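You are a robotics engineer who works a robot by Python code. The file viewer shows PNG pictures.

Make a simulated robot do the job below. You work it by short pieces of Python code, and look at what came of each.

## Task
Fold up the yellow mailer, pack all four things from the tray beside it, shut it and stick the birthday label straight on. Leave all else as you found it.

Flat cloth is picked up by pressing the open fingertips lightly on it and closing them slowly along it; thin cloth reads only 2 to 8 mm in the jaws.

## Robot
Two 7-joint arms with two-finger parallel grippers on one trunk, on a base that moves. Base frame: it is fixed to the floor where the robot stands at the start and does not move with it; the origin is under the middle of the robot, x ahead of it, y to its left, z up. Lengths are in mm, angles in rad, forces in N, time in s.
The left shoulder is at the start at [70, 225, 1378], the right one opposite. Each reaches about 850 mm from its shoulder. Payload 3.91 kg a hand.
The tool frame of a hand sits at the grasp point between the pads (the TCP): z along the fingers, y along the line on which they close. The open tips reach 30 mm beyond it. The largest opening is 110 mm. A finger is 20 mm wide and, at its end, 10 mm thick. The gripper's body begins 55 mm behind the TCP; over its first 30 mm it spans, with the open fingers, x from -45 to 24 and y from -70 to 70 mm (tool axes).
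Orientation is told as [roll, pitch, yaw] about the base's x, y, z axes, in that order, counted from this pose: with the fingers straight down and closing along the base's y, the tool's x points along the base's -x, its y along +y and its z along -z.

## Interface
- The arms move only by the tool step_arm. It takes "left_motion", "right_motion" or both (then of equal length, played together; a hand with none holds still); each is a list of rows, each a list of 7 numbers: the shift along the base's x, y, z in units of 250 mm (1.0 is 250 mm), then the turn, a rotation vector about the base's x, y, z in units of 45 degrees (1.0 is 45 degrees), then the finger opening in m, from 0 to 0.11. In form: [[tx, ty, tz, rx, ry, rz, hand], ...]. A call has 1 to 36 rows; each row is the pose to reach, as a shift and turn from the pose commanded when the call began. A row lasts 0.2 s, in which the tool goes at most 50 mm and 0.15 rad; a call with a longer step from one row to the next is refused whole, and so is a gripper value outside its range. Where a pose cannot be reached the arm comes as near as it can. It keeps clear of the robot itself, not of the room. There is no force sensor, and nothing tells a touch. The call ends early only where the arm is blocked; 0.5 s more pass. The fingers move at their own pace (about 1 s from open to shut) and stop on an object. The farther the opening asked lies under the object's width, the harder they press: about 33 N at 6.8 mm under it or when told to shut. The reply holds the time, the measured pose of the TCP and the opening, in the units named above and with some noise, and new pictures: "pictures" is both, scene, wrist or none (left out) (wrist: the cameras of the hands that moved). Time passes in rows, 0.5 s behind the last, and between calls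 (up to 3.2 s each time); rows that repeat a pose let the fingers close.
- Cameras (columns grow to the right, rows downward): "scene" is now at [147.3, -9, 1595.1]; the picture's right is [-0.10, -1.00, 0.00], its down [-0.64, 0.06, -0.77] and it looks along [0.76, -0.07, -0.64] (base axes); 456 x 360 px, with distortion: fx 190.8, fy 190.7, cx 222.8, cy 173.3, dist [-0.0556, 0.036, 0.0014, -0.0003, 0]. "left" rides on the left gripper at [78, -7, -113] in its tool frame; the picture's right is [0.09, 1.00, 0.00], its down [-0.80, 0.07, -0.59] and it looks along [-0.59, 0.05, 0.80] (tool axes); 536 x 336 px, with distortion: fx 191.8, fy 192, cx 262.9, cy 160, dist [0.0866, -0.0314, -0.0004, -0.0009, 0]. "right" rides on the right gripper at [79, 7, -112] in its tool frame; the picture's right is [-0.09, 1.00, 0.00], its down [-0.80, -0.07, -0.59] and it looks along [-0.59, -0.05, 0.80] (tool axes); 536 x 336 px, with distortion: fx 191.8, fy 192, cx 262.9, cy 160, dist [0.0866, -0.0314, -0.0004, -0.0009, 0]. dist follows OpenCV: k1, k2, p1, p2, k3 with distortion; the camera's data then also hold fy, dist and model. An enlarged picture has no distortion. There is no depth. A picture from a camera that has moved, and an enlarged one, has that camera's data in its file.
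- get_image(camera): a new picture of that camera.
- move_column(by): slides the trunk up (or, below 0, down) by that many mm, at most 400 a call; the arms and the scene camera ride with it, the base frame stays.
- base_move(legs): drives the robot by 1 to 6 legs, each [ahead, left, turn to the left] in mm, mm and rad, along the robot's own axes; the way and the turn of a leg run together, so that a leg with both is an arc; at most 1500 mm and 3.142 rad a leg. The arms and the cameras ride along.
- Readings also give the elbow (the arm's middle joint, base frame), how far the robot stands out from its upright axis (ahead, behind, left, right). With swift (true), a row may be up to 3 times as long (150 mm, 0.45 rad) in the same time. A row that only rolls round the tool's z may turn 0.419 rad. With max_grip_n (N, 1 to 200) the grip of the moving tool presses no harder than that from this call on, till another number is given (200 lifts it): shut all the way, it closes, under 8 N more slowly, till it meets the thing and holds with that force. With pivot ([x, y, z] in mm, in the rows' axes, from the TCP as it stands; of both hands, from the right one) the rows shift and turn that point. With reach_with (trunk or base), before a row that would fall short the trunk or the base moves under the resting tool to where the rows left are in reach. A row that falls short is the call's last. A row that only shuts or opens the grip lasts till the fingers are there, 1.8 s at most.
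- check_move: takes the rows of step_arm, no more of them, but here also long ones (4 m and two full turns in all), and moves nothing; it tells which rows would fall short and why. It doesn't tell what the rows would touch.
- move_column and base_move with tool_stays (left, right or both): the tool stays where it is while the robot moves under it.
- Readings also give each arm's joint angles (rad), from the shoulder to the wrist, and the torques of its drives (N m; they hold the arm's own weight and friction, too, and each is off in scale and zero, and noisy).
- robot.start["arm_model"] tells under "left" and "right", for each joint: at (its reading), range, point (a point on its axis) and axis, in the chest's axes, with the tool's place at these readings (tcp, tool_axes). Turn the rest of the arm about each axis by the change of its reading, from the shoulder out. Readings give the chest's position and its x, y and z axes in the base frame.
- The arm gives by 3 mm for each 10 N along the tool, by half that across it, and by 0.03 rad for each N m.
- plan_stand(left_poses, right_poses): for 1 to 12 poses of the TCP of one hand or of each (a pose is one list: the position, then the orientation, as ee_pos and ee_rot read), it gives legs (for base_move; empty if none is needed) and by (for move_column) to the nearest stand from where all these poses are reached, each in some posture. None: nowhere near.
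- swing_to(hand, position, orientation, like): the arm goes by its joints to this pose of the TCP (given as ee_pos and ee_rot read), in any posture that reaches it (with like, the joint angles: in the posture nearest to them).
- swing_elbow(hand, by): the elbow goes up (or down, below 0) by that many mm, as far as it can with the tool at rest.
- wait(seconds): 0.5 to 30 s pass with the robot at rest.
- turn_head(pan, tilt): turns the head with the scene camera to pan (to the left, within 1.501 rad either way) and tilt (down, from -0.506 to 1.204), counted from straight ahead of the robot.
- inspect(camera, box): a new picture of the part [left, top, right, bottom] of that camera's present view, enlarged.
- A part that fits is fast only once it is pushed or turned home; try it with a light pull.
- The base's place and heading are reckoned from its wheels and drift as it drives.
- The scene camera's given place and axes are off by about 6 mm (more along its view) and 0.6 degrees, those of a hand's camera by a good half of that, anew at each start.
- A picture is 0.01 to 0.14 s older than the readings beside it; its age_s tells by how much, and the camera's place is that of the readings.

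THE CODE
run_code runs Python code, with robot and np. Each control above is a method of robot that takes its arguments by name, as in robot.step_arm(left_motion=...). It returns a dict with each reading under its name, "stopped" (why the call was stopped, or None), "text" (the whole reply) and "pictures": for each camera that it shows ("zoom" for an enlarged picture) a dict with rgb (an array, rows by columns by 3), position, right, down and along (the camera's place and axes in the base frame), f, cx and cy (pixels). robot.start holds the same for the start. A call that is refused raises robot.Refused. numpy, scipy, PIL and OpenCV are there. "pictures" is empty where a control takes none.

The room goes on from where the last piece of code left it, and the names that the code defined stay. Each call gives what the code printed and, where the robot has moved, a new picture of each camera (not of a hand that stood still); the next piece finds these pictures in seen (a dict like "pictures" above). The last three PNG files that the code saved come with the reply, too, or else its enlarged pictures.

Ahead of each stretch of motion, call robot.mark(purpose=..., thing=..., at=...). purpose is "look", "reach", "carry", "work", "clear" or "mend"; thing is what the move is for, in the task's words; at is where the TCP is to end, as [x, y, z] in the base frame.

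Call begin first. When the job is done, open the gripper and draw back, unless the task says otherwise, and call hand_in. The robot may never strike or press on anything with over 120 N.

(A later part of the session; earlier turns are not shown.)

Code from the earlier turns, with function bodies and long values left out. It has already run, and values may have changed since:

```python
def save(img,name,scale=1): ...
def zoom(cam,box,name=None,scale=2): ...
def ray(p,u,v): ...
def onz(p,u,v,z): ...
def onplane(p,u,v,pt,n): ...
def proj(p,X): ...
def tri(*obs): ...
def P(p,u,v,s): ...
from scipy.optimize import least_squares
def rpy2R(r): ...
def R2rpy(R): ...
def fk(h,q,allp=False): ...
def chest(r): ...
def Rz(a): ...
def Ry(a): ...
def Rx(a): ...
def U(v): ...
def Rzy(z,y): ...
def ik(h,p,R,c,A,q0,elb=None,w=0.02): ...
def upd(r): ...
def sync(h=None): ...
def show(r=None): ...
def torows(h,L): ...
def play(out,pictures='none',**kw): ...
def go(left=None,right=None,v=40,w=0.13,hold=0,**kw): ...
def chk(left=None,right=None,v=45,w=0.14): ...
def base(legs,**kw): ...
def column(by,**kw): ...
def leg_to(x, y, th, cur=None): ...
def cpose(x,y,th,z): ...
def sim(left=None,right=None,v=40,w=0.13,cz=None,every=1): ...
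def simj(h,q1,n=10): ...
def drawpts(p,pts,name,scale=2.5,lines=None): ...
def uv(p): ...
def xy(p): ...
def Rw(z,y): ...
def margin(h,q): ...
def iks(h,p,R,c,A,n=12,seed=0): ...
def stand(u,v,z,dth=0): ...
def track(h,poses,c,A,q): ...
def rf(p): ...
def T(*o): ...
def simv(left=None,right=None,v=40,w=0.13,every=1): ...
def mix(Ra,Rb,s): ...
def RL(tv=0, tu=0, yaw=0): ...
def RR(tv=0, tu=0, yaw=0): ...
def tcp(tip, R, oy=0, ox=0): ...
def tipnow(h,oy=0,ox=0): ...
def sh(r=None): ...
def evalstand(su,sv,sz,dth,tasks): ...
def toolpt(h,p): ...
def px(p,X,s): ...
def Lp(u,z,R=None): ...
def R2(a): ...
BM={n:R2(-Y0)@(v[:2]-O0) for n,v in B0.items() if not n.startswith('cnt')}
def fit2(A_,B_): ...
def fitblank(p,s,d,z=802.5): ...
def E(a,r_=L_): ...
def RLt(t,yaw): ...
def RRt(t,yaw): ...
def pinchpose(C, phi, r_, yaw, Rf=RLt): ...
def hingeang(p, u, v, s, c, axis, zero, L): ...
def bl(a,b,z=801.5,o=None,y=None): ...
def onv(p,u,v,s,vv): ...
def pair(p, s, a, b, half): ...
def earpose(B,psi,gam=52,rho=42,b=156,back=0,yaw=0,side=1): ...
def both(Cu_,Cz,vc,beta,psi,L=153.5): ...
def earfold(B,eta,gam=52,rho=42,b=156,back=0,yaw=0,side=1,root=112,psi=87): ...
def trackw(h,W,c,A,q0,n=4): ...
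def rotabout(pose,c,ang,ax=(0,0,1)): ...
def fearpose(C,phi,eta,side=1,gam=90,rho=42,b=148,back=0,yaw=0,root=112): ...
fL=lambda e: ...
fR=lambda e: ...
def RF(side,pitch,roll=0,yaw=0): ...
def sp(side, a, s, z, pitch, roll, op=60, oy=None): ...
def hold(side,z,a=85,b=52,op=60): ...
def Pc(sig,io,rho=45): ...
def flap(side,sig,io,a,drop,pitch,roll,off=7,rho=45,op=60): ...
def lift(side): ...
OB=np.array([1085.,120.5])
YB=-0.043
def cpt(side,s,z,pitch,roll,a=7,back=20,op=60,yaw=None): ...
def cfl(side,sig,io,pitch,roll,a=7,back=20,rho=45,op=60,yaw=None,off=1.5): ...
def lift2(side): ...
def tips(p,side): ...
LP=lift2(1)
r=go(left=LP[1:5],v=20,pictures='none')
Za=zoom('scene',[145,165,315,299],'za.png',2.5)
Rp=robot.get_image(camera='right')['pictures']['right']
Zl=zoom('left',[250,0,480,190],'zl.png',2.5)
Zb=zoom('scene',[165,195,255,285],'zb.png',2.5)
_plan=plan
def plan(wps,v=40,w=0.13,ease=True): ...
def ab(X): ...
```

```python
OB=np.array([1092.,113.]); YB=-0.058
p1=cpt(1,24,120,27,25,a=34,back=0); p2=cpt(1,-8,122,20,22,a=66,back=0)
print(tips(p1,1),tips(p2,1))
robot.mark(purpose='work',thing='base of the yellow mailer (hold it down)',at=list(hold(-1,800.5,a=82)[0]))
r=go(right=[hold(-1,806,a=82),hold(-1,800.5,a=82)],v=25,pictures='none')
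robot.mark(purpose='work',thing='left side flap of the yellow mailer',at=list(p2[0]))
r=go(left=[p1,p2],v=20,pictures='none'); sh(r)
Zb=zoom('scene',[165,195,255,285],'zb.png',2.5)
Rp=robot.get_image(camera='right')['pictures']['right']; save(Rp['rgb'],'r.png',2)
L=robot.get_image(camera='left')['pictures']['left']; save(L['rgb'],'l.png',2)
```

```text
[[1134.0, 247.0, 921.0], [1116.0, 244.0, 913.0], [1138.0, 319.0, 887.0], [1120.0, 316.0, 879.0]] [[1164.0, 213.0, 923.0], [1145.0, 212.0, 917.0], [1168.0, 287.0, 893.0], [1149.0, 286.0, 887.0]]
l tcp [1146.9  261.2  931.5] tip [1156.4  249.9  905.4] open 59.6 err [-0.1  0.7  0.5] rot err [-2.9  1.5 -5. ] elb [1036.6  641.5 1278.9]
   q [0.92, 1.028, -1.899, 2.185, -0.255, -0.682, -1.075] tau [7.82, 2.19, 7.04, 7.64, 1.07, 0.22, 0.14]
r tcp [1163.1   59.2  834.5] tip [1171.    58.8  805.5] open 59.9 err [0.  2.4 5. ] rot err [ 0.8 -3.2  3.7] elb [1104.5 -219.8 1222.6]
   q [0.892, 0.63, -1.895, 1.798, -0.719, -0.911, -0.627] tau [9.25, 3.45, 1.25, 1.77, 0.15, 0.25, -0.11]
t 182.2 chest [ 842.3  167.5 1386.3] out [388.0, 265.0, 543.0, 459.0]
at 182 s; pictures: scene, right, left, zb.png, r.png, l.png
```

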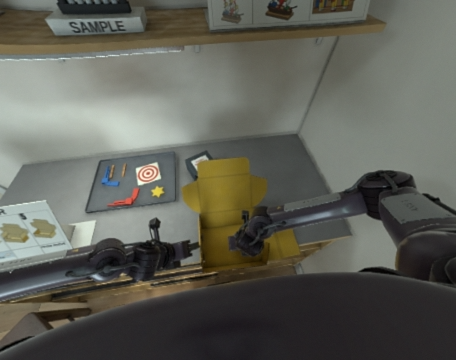

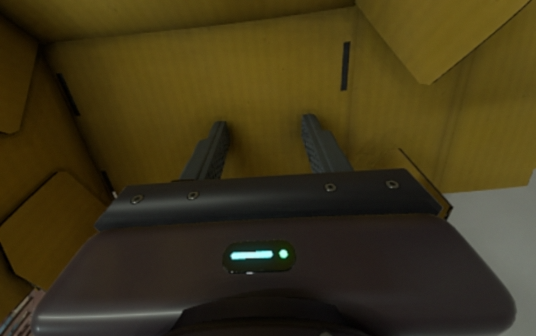

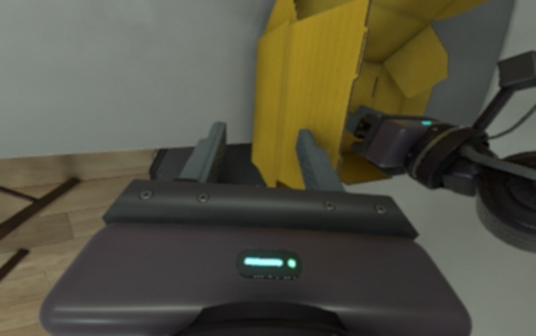

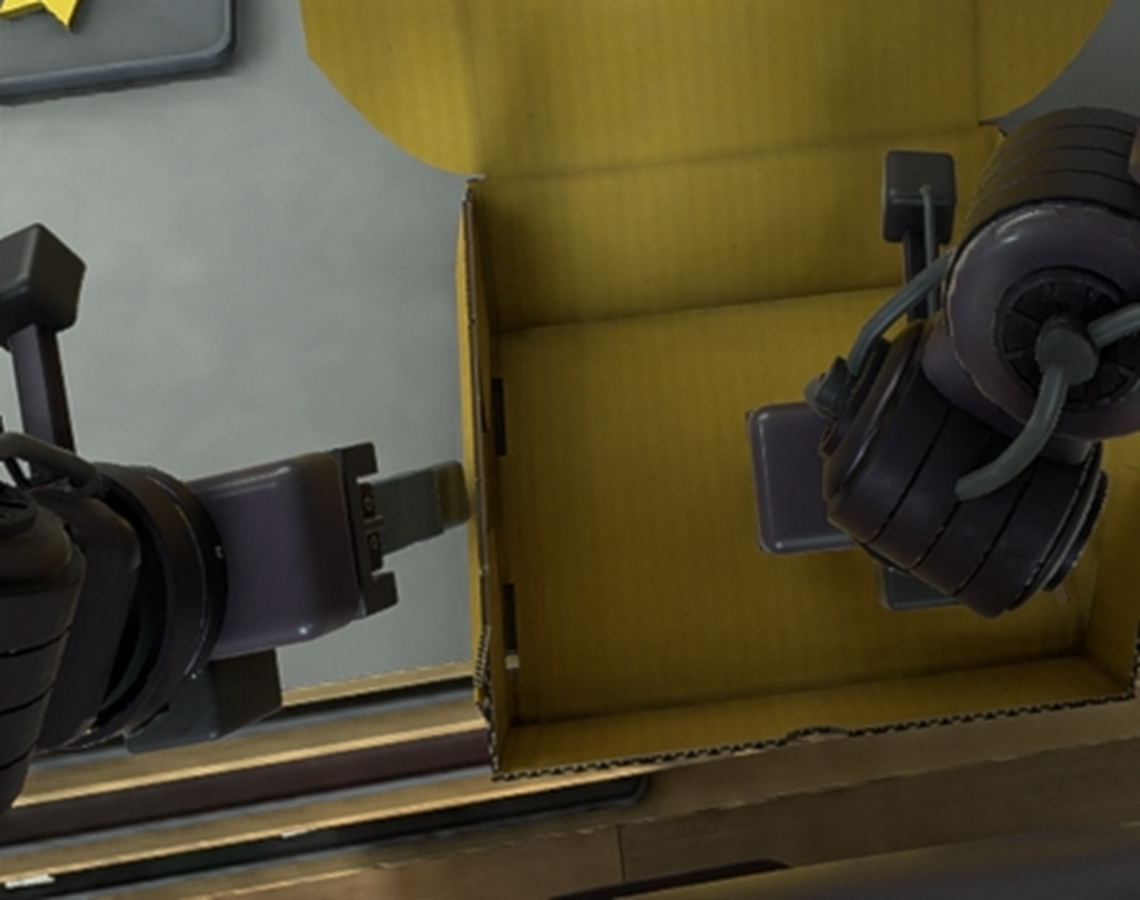

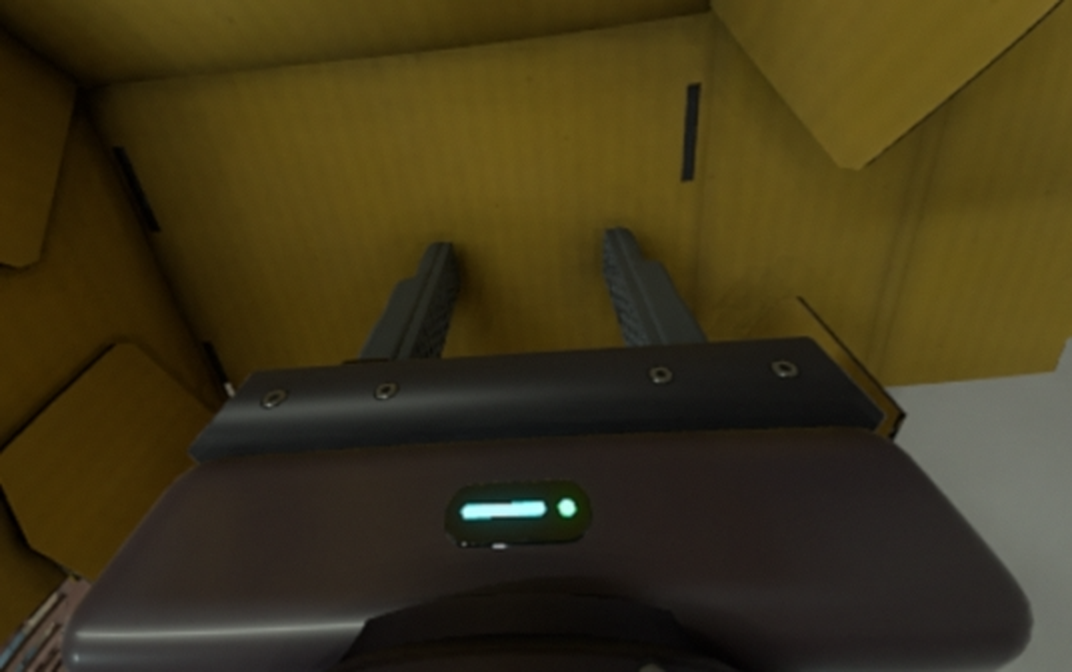

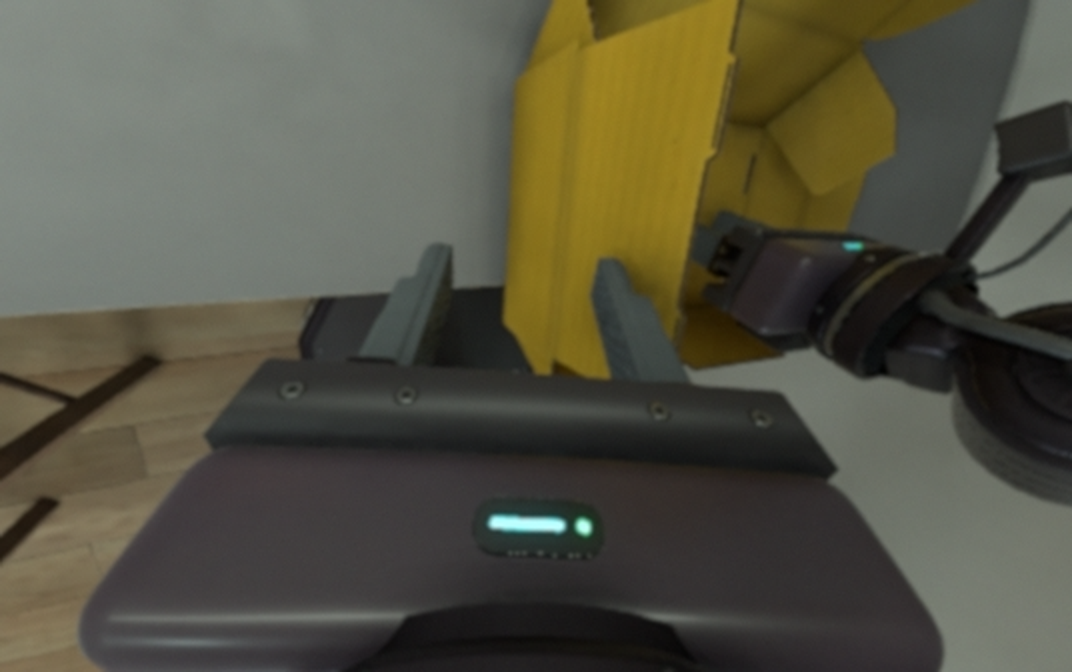

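```python
o,y=fitblank(Rp,2,dict(slotBLf=(119,147),slotBLn=(156,231),slotFLf=(208,342),slotFLn=(231,395),slotBRf=(694,85),slotBRn=(688,181),inFR=(1055,371)))
fitblank(Zb,2.5,dict(slotBLf=(497,378),slotBLn=(501,454),slotFLf=(509,584),slotFLn=(513,668)))
OB=np.array(o); YB=y
def ona(p,u,v,s,a):
    o_,d=ray(*P(p,u,v,s)); o_=uv(o_); d=uv(d); n=np.array([np.cos(YB),np.sin(YB),0]); c=bl(a,0)
    return ab(o_+d*((c-o_)@n)/(d@n))
print('baseB',ona(L,517,78,2,156),'spineB outer',ona(L,577,42,2,156),'spineB in',ona(L,592,40,2,149))
print('baseF',ona(L,503,322,2,1),'spineF',ona(L,535,373,2,1),ona(L,554,362,2,7))
print('tabB near end',ona(L,712,157,2,104.5),ona(L,731,57,2,134.5))
print('tip',ab(tipnow('left',40,10)),ab(tipnow('right')))
print('earFLlow',T(P(Zb,495,625,2.5),P(Rp,122,343,2)))
Zl=zoom('left',[230,0,400,200],'zl.png',2.5)
```

```text
origin [1097.8  102.3] yaw -0.044 res [1.5 1.5 1.9 3.3 2.7 2.4 0.5]
origin [1091.6  100. ] yaw -0.030 res [0.8 0.7 0.7 0.3]
baseB [156.  106.  -24.9] spineB outer [156.  103.5  48.2] spineB in [149.  109.2  72.3]
baseF [  1.  124.8  18.9] spineF [  1.  138.4  99.7] [  7.  130.  102.6]
tabB near end [104.5  53.7 101.1] [134.5  79.  123.7]
tip [ 60.8 114.1 122.6] [ 75.  -40.2   4.5]
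earFLlow (array([1148.9,  219.1,  812.4]), [18.0, 18.0])
at 182 s; pictures: zl.png
```

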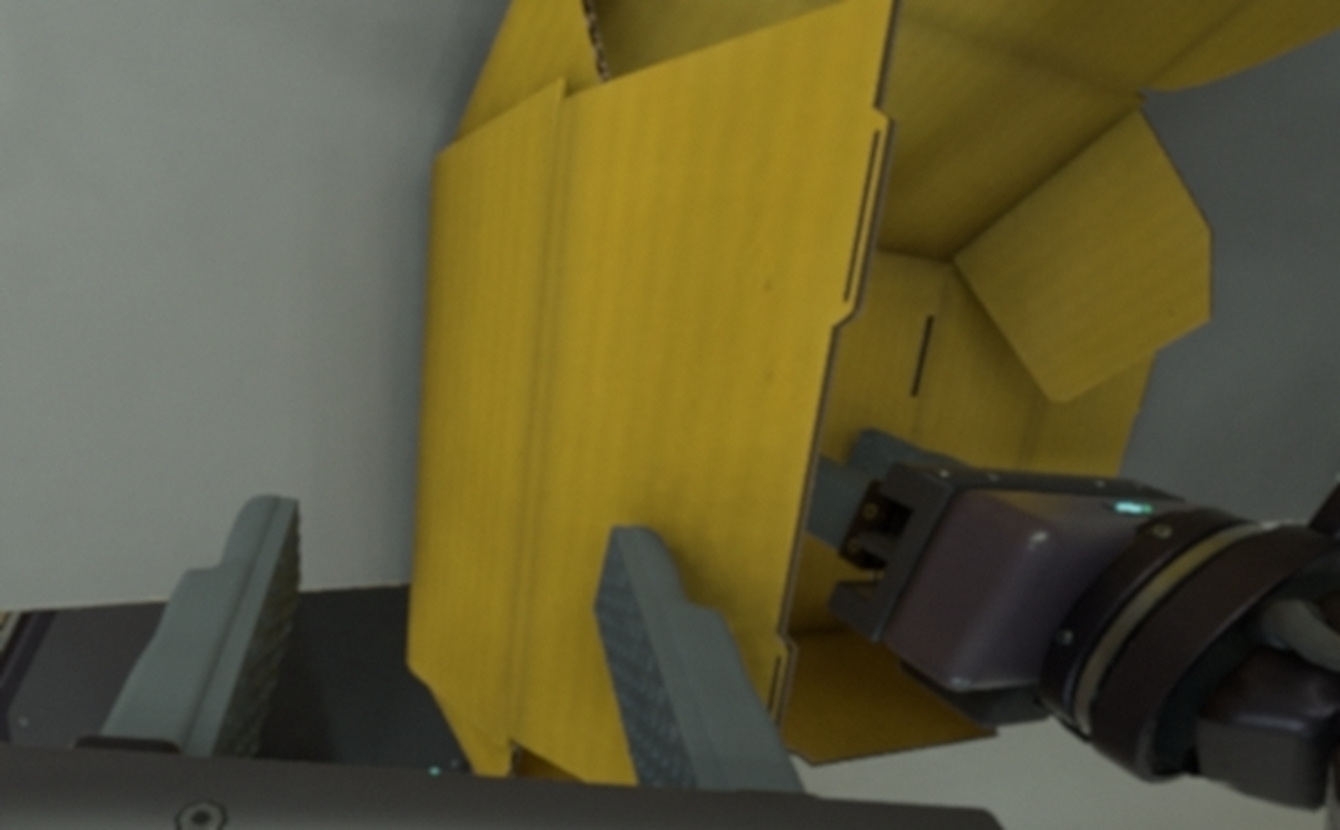

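```python
def fpts(x,side=1):
    ou,ov,y,sg,io=x; sg=np.radians(sg); io=np.radians(io); mu=(sg+io)/2
    e=lambda t:np.array([np.cos(t),np.sin(t)]); n=lambda t:np.array([np.sin(t),-np.cos(t)])
    A=np.zeros(2); B=73.5*e(sg); C=B+6.5*e(mu); D=C+71*e(io); E=C+74*e(io)
    f=lambda a,q: xy(bl(a,side*(112.5+q[0]),801.3+q[1],np.array([ou,ov]),y))
    return dict(baseB=f(156,A+n(sg)*1.2),baseF=f(1,A+n(sg)*1.2),spB=f(156,B+n(sg)*1.2),spF=f(1,B+n(sg)*1.2),spBi=f(149,C+n(io)*1.2),spFi=f(7,C+n(io)*1.2),
      tBf=f(134.5,D),tBn=f(104.5,D),tFf=f(54,D),tFn=f(23,D),eB=f(149,D),eF=f(7,D),
      **{k:xy(bl(v[0],v[1],802.5,np.array([ou,ov]),y)) for k,v in BM.items() if k[:4]=='slot' or k[:2]=='in'})
def fitflap(obs,x0,side=1,pw=0.0):
    def res(x):
        M=fpts(x,side); out=[]
        for p,s,d in obs:
            for k,a in d.items():
                dist=np.linalg.norm(M[k]-p['position']); out+=list((px(p,M[k],s)[0]-a)/(p['f']*s)*dist)
        return np.array(out+list(pw*(np.array(x[:3])-x0[:3])*[1,1,150]))
    r_=least_squares(res,x0); print(np.round(r_.x,3),'res',np.round(r_.fun,1)); return r_.x
x=fitflap([(Zl,2.5,dict(baseB=(436,155),spB=(562,80),spBi=(566,97),tBf=(878,108),tBn=(835,326),tFf=(780,636),baseF=(408,663),spFi=(512,740),slotBRf=(931,316),slotBRn=(915,395))),
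           (Rp,2,dict(slotBLf=(119,147),slotBLn=(156,231),slotFLf=(208,342),slotFLn=(231,395),slotBRf=(694,85),slotBRn=(688,181),inFR=(1055,371)))],np.array([1097,102,-0.04,85,100.]))
x=fitflap([(Zl,2.5,dict(baseB=(436,155),spB=(562,80),spBi=(566,97),tBf=(878,108),tBn=(835,326),tFf=(780,636),baseF=(408,663),spFi=(512,740),slotBRf=(931,316),slotBRn=(915,395)))],np.array([1097,102,-0.04,85,100.]))
M=fpts(x)
ln=[[M['baseF'],M['spF'],M['spB'],M['baseB'],M['baseF']],[M['spFi'],M['eF'],M['eB'],M['spBi'],M['spFi']]]
drawpts(Zl,None,'zl.png',2.5,ln); drawpts(Zb,np.array([toolpt('left',[10,40,30]),toolpt('left',[-10,40,30])]),'zb.png',2.5,ln)
```

```text
[1093.4  103.    -0.    87.5   97.4] res [ 0.2 -2.5 -1.6 -5.6  1.1 -2.4  1.  -7.7  1.3 -5.2  0.9 -3.1  2.3 -0.8
  1.3 -2.4  7.  -6.   6.4 -4.8 -1.4  9.2 -0.3  6.6 -1.2  7.1  1.6 10.2
  0.4  4.6  0.5  3.4 -2.2  1.7 -0.   0.   0. ]
[1089.5  107.2   -0.    89.7   97.6] res [-3.   1.  -1.7 -1.2  1.1  2.   0.5 -2.7  0.7 -1.1  0.1  0.2 -1.6  2.4
  0.3  0.6  3.1  0.2  2.4  1.1 -0.   0.  -0. ]
at 182 s; pictures: zl.png, zb.png
```

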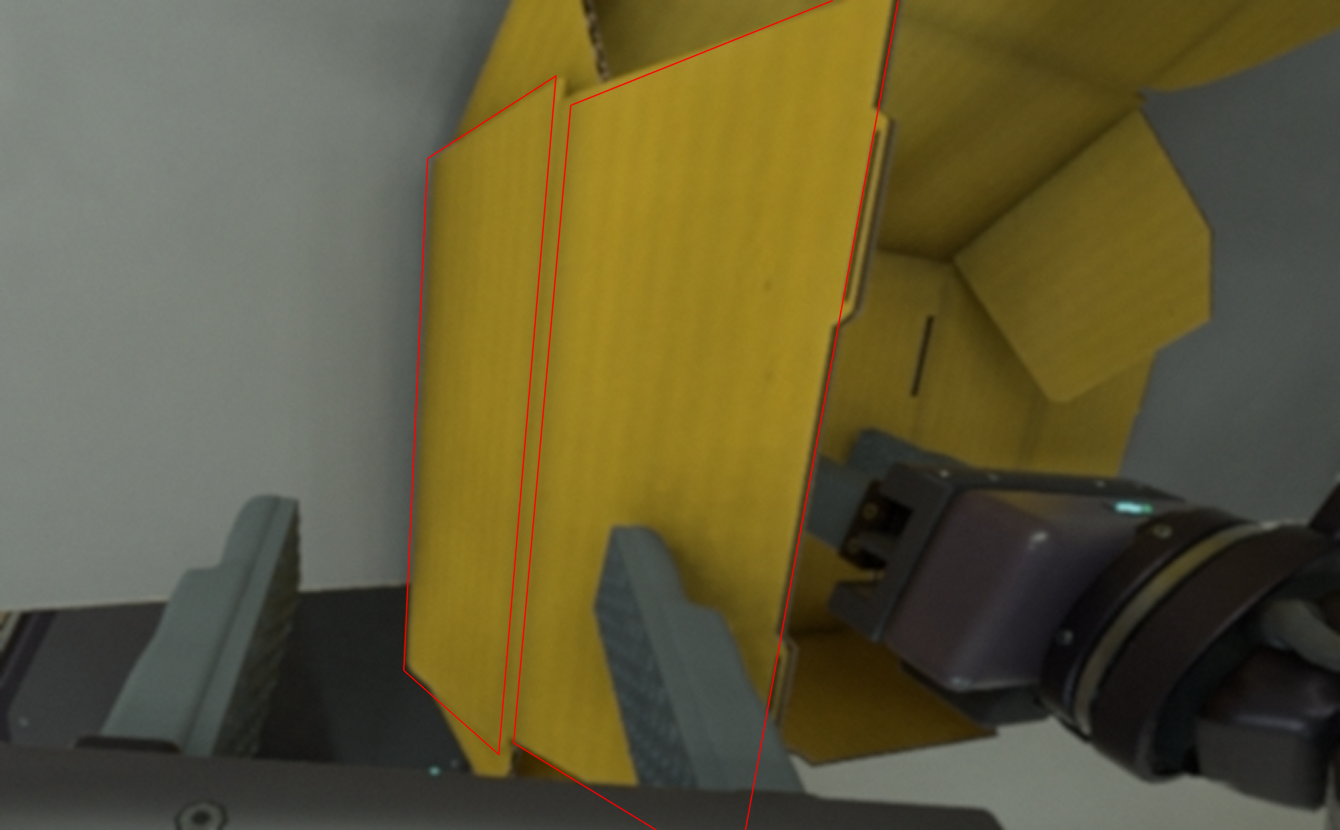

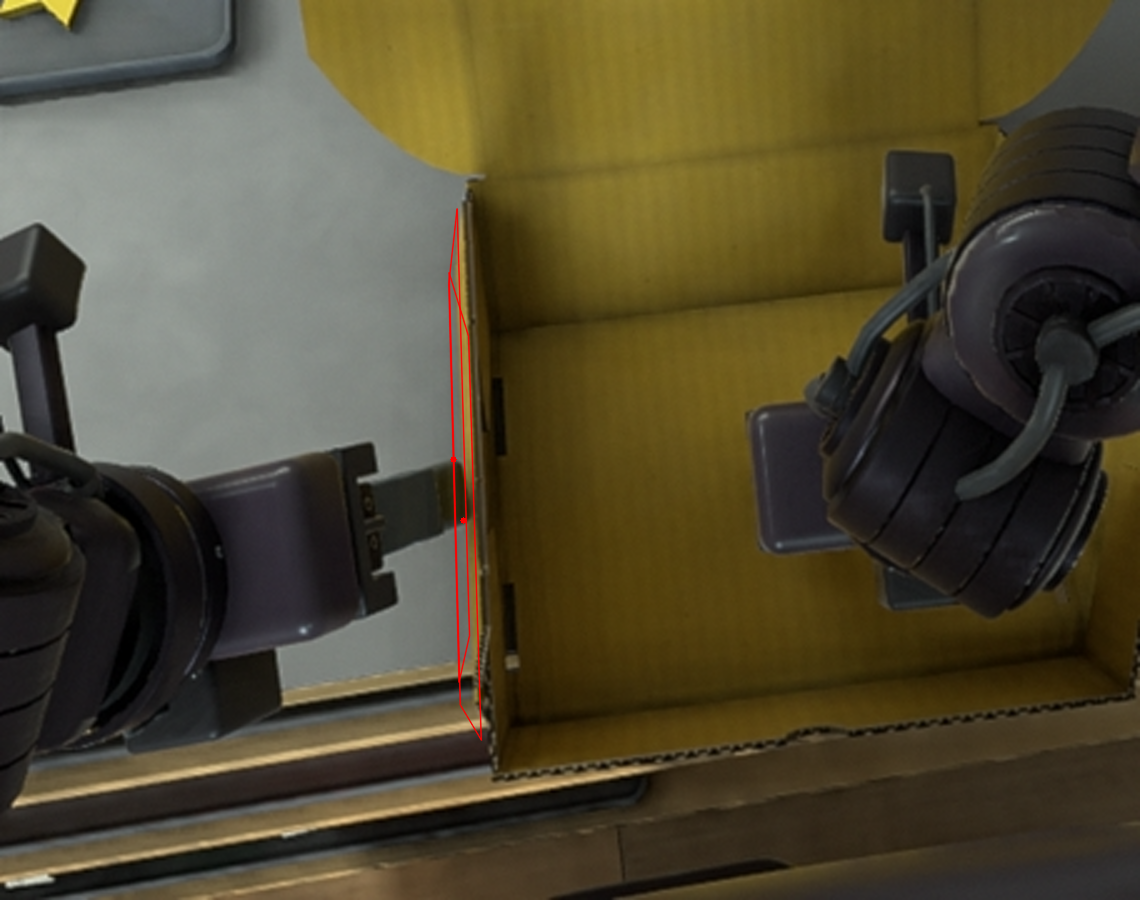

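```python
np.set_printoptions(precision=3,suppress=True); print(x); np.set_printoptions(precision=1,suppress=True)
OB=np.array([1092.,104.]); YB=-0.03
print(ab(tipnow('left',40,10)),ab(tipnow('left',40,-10)))
p1=cpt(1,-16,117,18,22,a=72,back=0); p2=cpt(1,-30,107,15,22,a=78,back=0)
robot.mark(purpose='work',thing='left inner wall of the yellow mailer',at=list(p2[0]))
r=go(left=[p1,p2],v=12,pictures='none'); sh(r)
Zb=zoom('scene',[165,195,255,285],'zb.png',2.5)
Rp=robot.get_image(camera='right')['pictures']['right']; save(Rp['rgb'],'r.png',2)
Zl=zoom('left',[200,0,400,200],'zl.png',2.5)
```

```text
[1089.52   107.221   -0.041   89.747   97.558]
[ 68.3 111.7 122.6] [ 49.4 109.8 116.3]
l tcp [1153.8  231.8  920. ] tip [1161.   220.5  893.2] open 59.7 err [-2.6  0.7  2.5] rot err [-7.2  7.8  0.8] elb [1063.5  612.  1259.6]
   q [0.923, 0.883, -1.827, 2.087, -0.452, -0.651, -0.876] tau [8.96, 1.2, 8.0, 5.37, 1.32, -0.37, 0.17]
r tcp [1163.1   59.2  834.5] tip [1171.1   58.8  805.6] open 59.9 err [0.  2.4 5. ] rot err [ 0.6 -7.2  3.7] elb [1104.5 -219.8 1222.6]
   q [0.892, 0.63, -1.897, 1.798, -0.716, -0.911, -0.63] tau [8.86, 2.73, 1.59, 1.54, 0.0, 0.41, -0.05]
t 183.4 chest [ 841.8  167.6 1385.6] out [388.0, 265.0, 516.0, 459.0]
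at 183 s; pictures: scene, left, zb.png, r.png, zl.png
```

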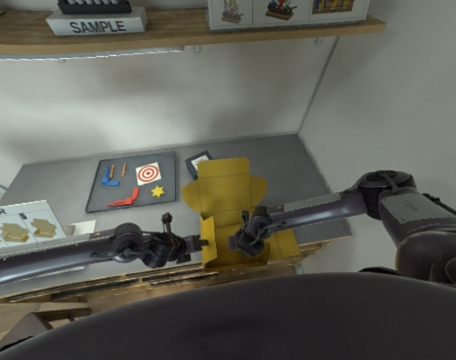

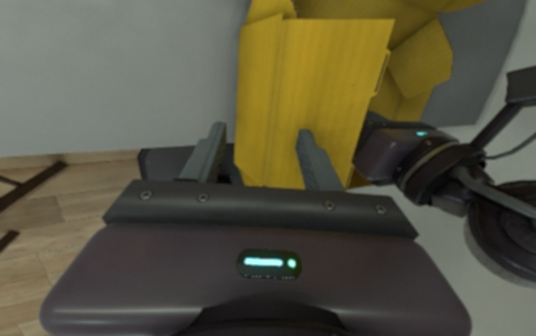

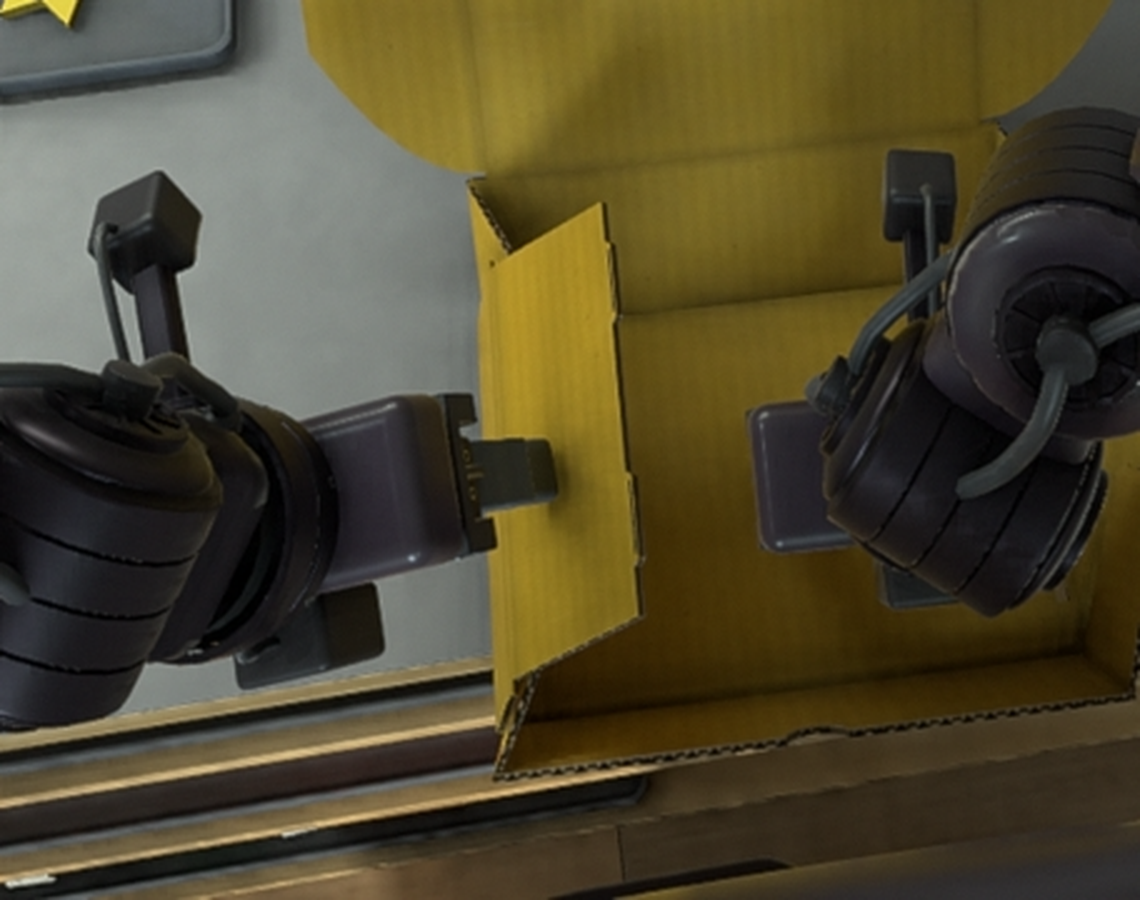

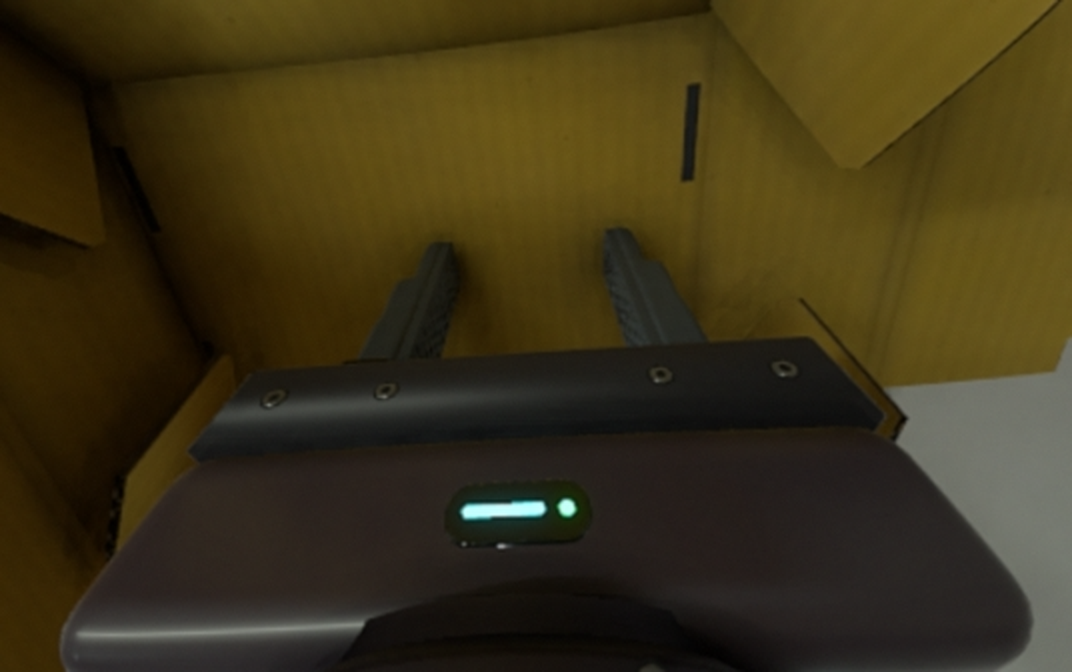

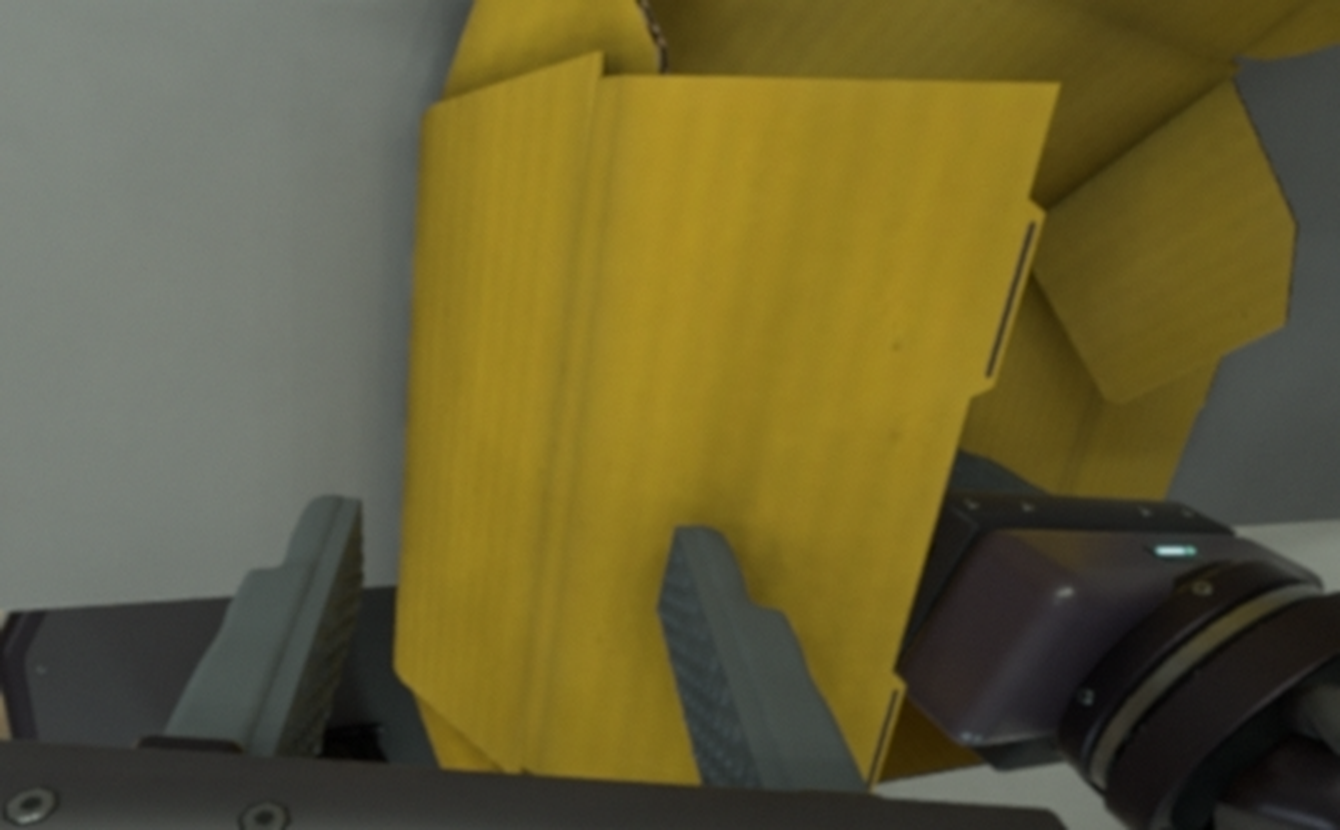

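```python
np.set_printoptions(precision=3,suppress=True)
x=fitflap([(Zl,2.5,dict(baseB=(425,110),spB=(601,52),spBi=(622,75),eB=(1060,84),tBf=(1031,198),tBn=(971,397),tFf=(896,672),baseF=(396,670)))],np.array([1090,106,-0.04,95,130.]))
x=fitflap([(Zl,2.5,dict(baseB=(425,110),spB=(601,52),spBi=(622,75),eB=(1060,84),tBf=(1031,198),tBn=(971,397),tFf=(896,672),baseF=(396,670))),
 (Zb,2.5,dict(eB=(604,203),eF=(641,618),spBi=(500,262),spFi=(522,679)))],np.array([1090,106,-0.04,95,130.]))
np.set_printoptions(precision=1,suppress=True)
for n,obs in dict(eB=[P(Zb,604,203,2.5),P(Zl,1060,84,2.5)],spBi=[P(Zb,500,262,2.5),P(Zl,622,75,2.5)],earBtop=[P(Zb,512,250,2.5),P(Zl,662,72,2.5)]).items():
    X,e=T(*obs); print(n,X,e,ab(X))
print(ab(tipnow('left',40,10)),ab(tipnow('left',40,-10)),ab(tipnow('left',30,-10)),ab(tipnow('left',-30,-10)))
for nm,a in dict(backTL=(470,180),frontTL=(497,778)).items():
    print(nm,hingeang(Zb,*a,2.5,bl(156 if nm[0]=='b' else 0,0),[-np.sin(YB),np.cos(YB),0],[1 if nm[0]=='b' else -1,0,0],72))
```

```text
[1088.062  105.277   -0.054   96.485  130.844] res [ 0.8 -0.3 -1.6 -1.6 -0.5  2.5  1.3  0.6  0.7 -0.5  0.8 -0.5 -0.4 -0.7
 -0.8  1.1 -0.  -0.  -0. ]
[1090.073  103.954   -0.035   99.174  129.575] res [-1.4 -0.5 -0.2 -1.   1.   3.   3.  -1.   2.4 -1.9  2.9 -1.6  2.3 -1.7
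  0.4  1.3  0.6  2.9 -0.1  2.3 -3.   6.4 -4.2 -2.   0.  -0.   0. ]
eB [1242.2  152.   933.4] [1.9, 1.9] [148.7  52.5 132.4]
spBi [1248.1  195.1  875.2] [2.3, 2.3] [153.3  95.7  74.2]
earBtop [1249.   189.8  881.2] [3.1, 3.1] [154.4  90.5  80.2]
[ 75.3  82.6 109.7] [ 56.   80.6 105.1] [ 56.   89.8 101.3] [ 55.7 145.3  78.4]
backTL [(-5.3, array([1322.9,  209.1,  794.8])), (53.7, array([1293.7,  204.9,  859.5]))]
frontTL [(-86.5, array([1091.2,  221.3,  729.6])), (70.3, array([1070.9,  210.8,  869.3]))]
at 183 s; pictures: none, as the robot has not moved
```

```python
OB=np.array([1091.,104.]); YB=-0.038
def tp(side,a,s,z,pitch,roll,op=60,oy=0,ox=-10):
    # near corner of the inner finger's tip (oy=0 pad edge, 10 back edge) at (a,s,z)
    R=RF(side,pitch,roll,YB)
    return (xy(bl(a,side*(112+s),801+z))-R@np.array([ox,side*(op/2+oy),30]),R,op/1000)
p1=tp(1,58,-34,94,15,22,60,10); p2=tp(1,58,-27,82,15,20,60,0)
print(tips(p1,1),tips(p2,1))
robot.mark(purpose='work',thing='left inner wall of the yellow mailer',at=list(p2[0]))
r=go(left=[p1,p2],v=8,pictures='none'); sh(r)
def look3(lb=[200,0,400,200],sb=[165,195,255,285]):
    global Zb,Rp,Zl
    Zb=zoom('scene',sb,'zb.png',2.5)
    Rp=robot.get_image(camera='right')['pictures']['right']; save(Rp['rgb'],'r.png',2)
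    Zl=zoom('left',lb,'zl.png',2.5)
look3()
```

```text
[[1171.0, 181.0, 900.0], [1152.0, 180.0, 895.0], [1174.0, 255.0, 870.0], [1155.0, 254.0, 865.0]] [[1171.0, 178.0, 891.0], [1152.0, 177.0, 886.0], [1174.0, 254.0, 864.0], [1155.0, 252.0, 859.0]]
l tcp [1154.3  224.5  907. ] tip [1161.6  213.8  879.9] open 60.3 err [-1.3 -1.1  4.6] rot err [-18.4   4.6   2.5] elb [1075.   598.9 1246.5]
   q [0.908, 0.833, -1.831, 2.042, -0.449, -0.675, -0.881] tau [7.15, 1.93, 5.12, 4.03, 0.1, -0.83, -0.01]
r tcp [1163.1   59.2  834.5] tip [1171.    58.8  805.6] open 59.9 err [0.  2.4 5. ] rot err [ 1.6 -5.3  3.9] elb [1104.5 -219.8 1222.6]
   q [0.892, 0.628, -1.895, 1.798, -0.717, -0.911, -0.628] tau [9.28, 3.58, 1.26, 1.94, -0.06, 0.4, -0.13]
t 184.5 chest [ 842.3  167.4 1386.1] out [388.0, 265.0, 505.0, 459.0]
at 184 s; pictures: scene, left, zb.png, r.png, zl.png
```

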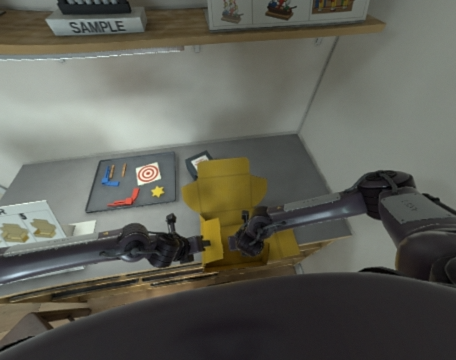

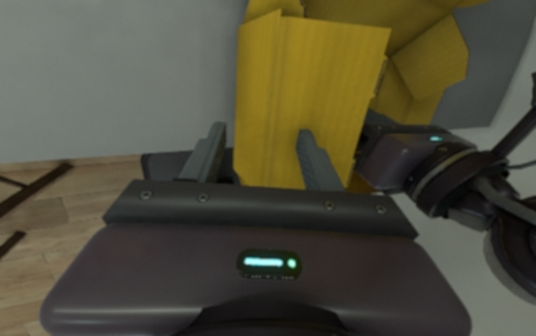

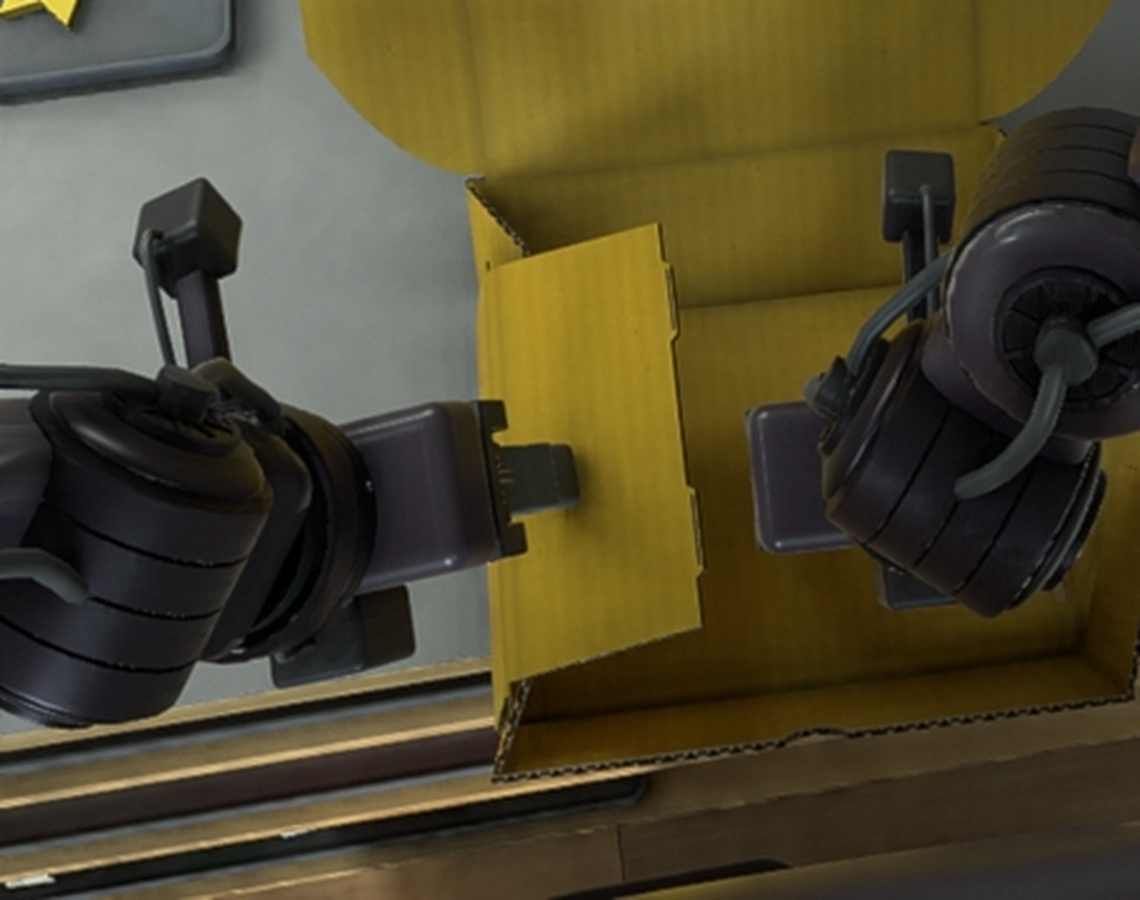

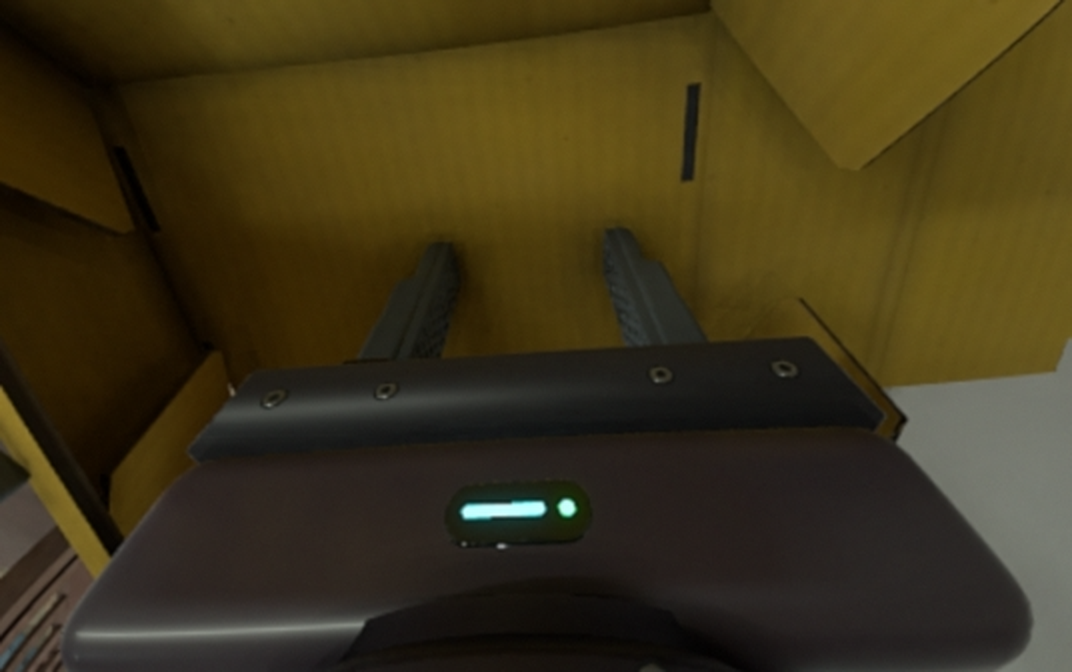

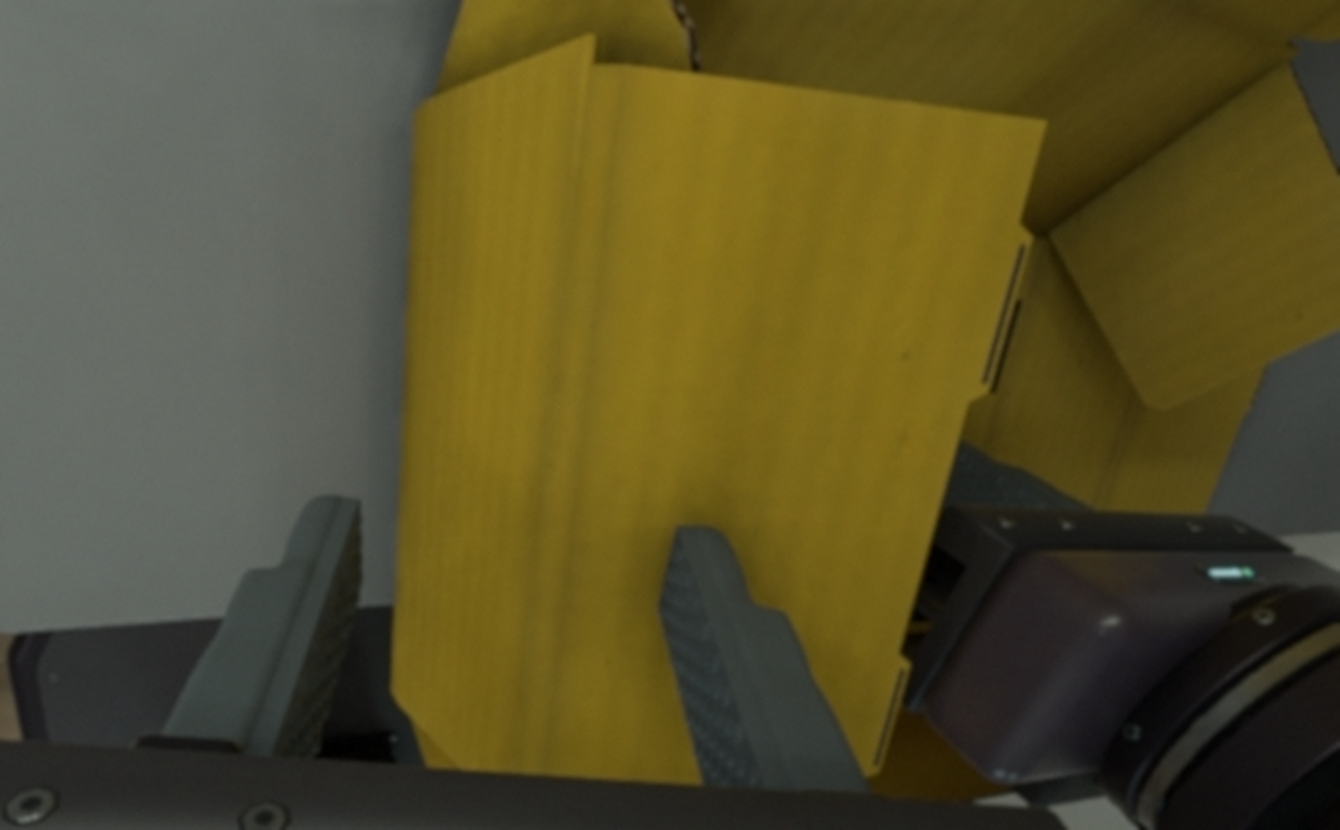

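```python
np.set_printoptions(precision=3,suppress=True)
x=fitflap([(Zl,2.5,dict(baseB=(418,105),spB=(593,34),spBi=(622,65),eB=(1047,121),tBf=(1022,222),tBn=(968,402),tFf=(901,655),baseF=(392,697)))],np.array([1090,106,-0.04,95,150.]))
x=fitflap([(Zl,2.5,dict(baseB=(418,105),spB=(593,34),spBi=(622,65),eB=(1047,121),tBf=(1022,222),tBn=(968,402),tFf=(901,655),baseF=(392,697))),
 (Zb,2.5,dict(eB=(659,224),eF=(702,627),spBi=(497,264),spFi=(520,680)))],np.array([1090,106,-0.04,95,150.]))
np.set_printoptions(precision=1,suppress=True)
print(ab(tipnow('left',40,-10)),ab(tipnow('left',30,-10)),ab(tipnow('left',-30,-10)))
Zs=zoom('scene',[205,190,305,290],'zb.png',2.5)
Zl2=zoom('left',[350,0,536,220],'zl.png',2.5)
Zr=zoom('right',[330,0,536,250],'r.png',2.5)
```

```text
[1088.31   103.95    -0.053   96.647  154.444] res [ 0.4  0.  -0.8 -1.1  0.5  2.2  0.5  0.1 -0.1 -0.6  0.4 -0.4 -0.8 -0.4
 -0.4  0.1 -0.  -0.  -0. ]
[1089.864  102.585   -0.039   97.8    154.996] res [-0.7 -0.2 -0.2 -1.1  1.2  2.2  0.8 -1.1  0.4 -1.9  1.3 -1.8  0.8 -2.
  0.9  0.   0.9  3.2 -0.4  2.9 -0.3  5.5 -2.5 -2.4 -0.  -0.   0. ]
[56.9 74.1 90.9] [56.8 83.5 87.3] [ 56.6 139.5  65.8]
at 184 s; pictures: zb.png, zl.png, r.png
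```

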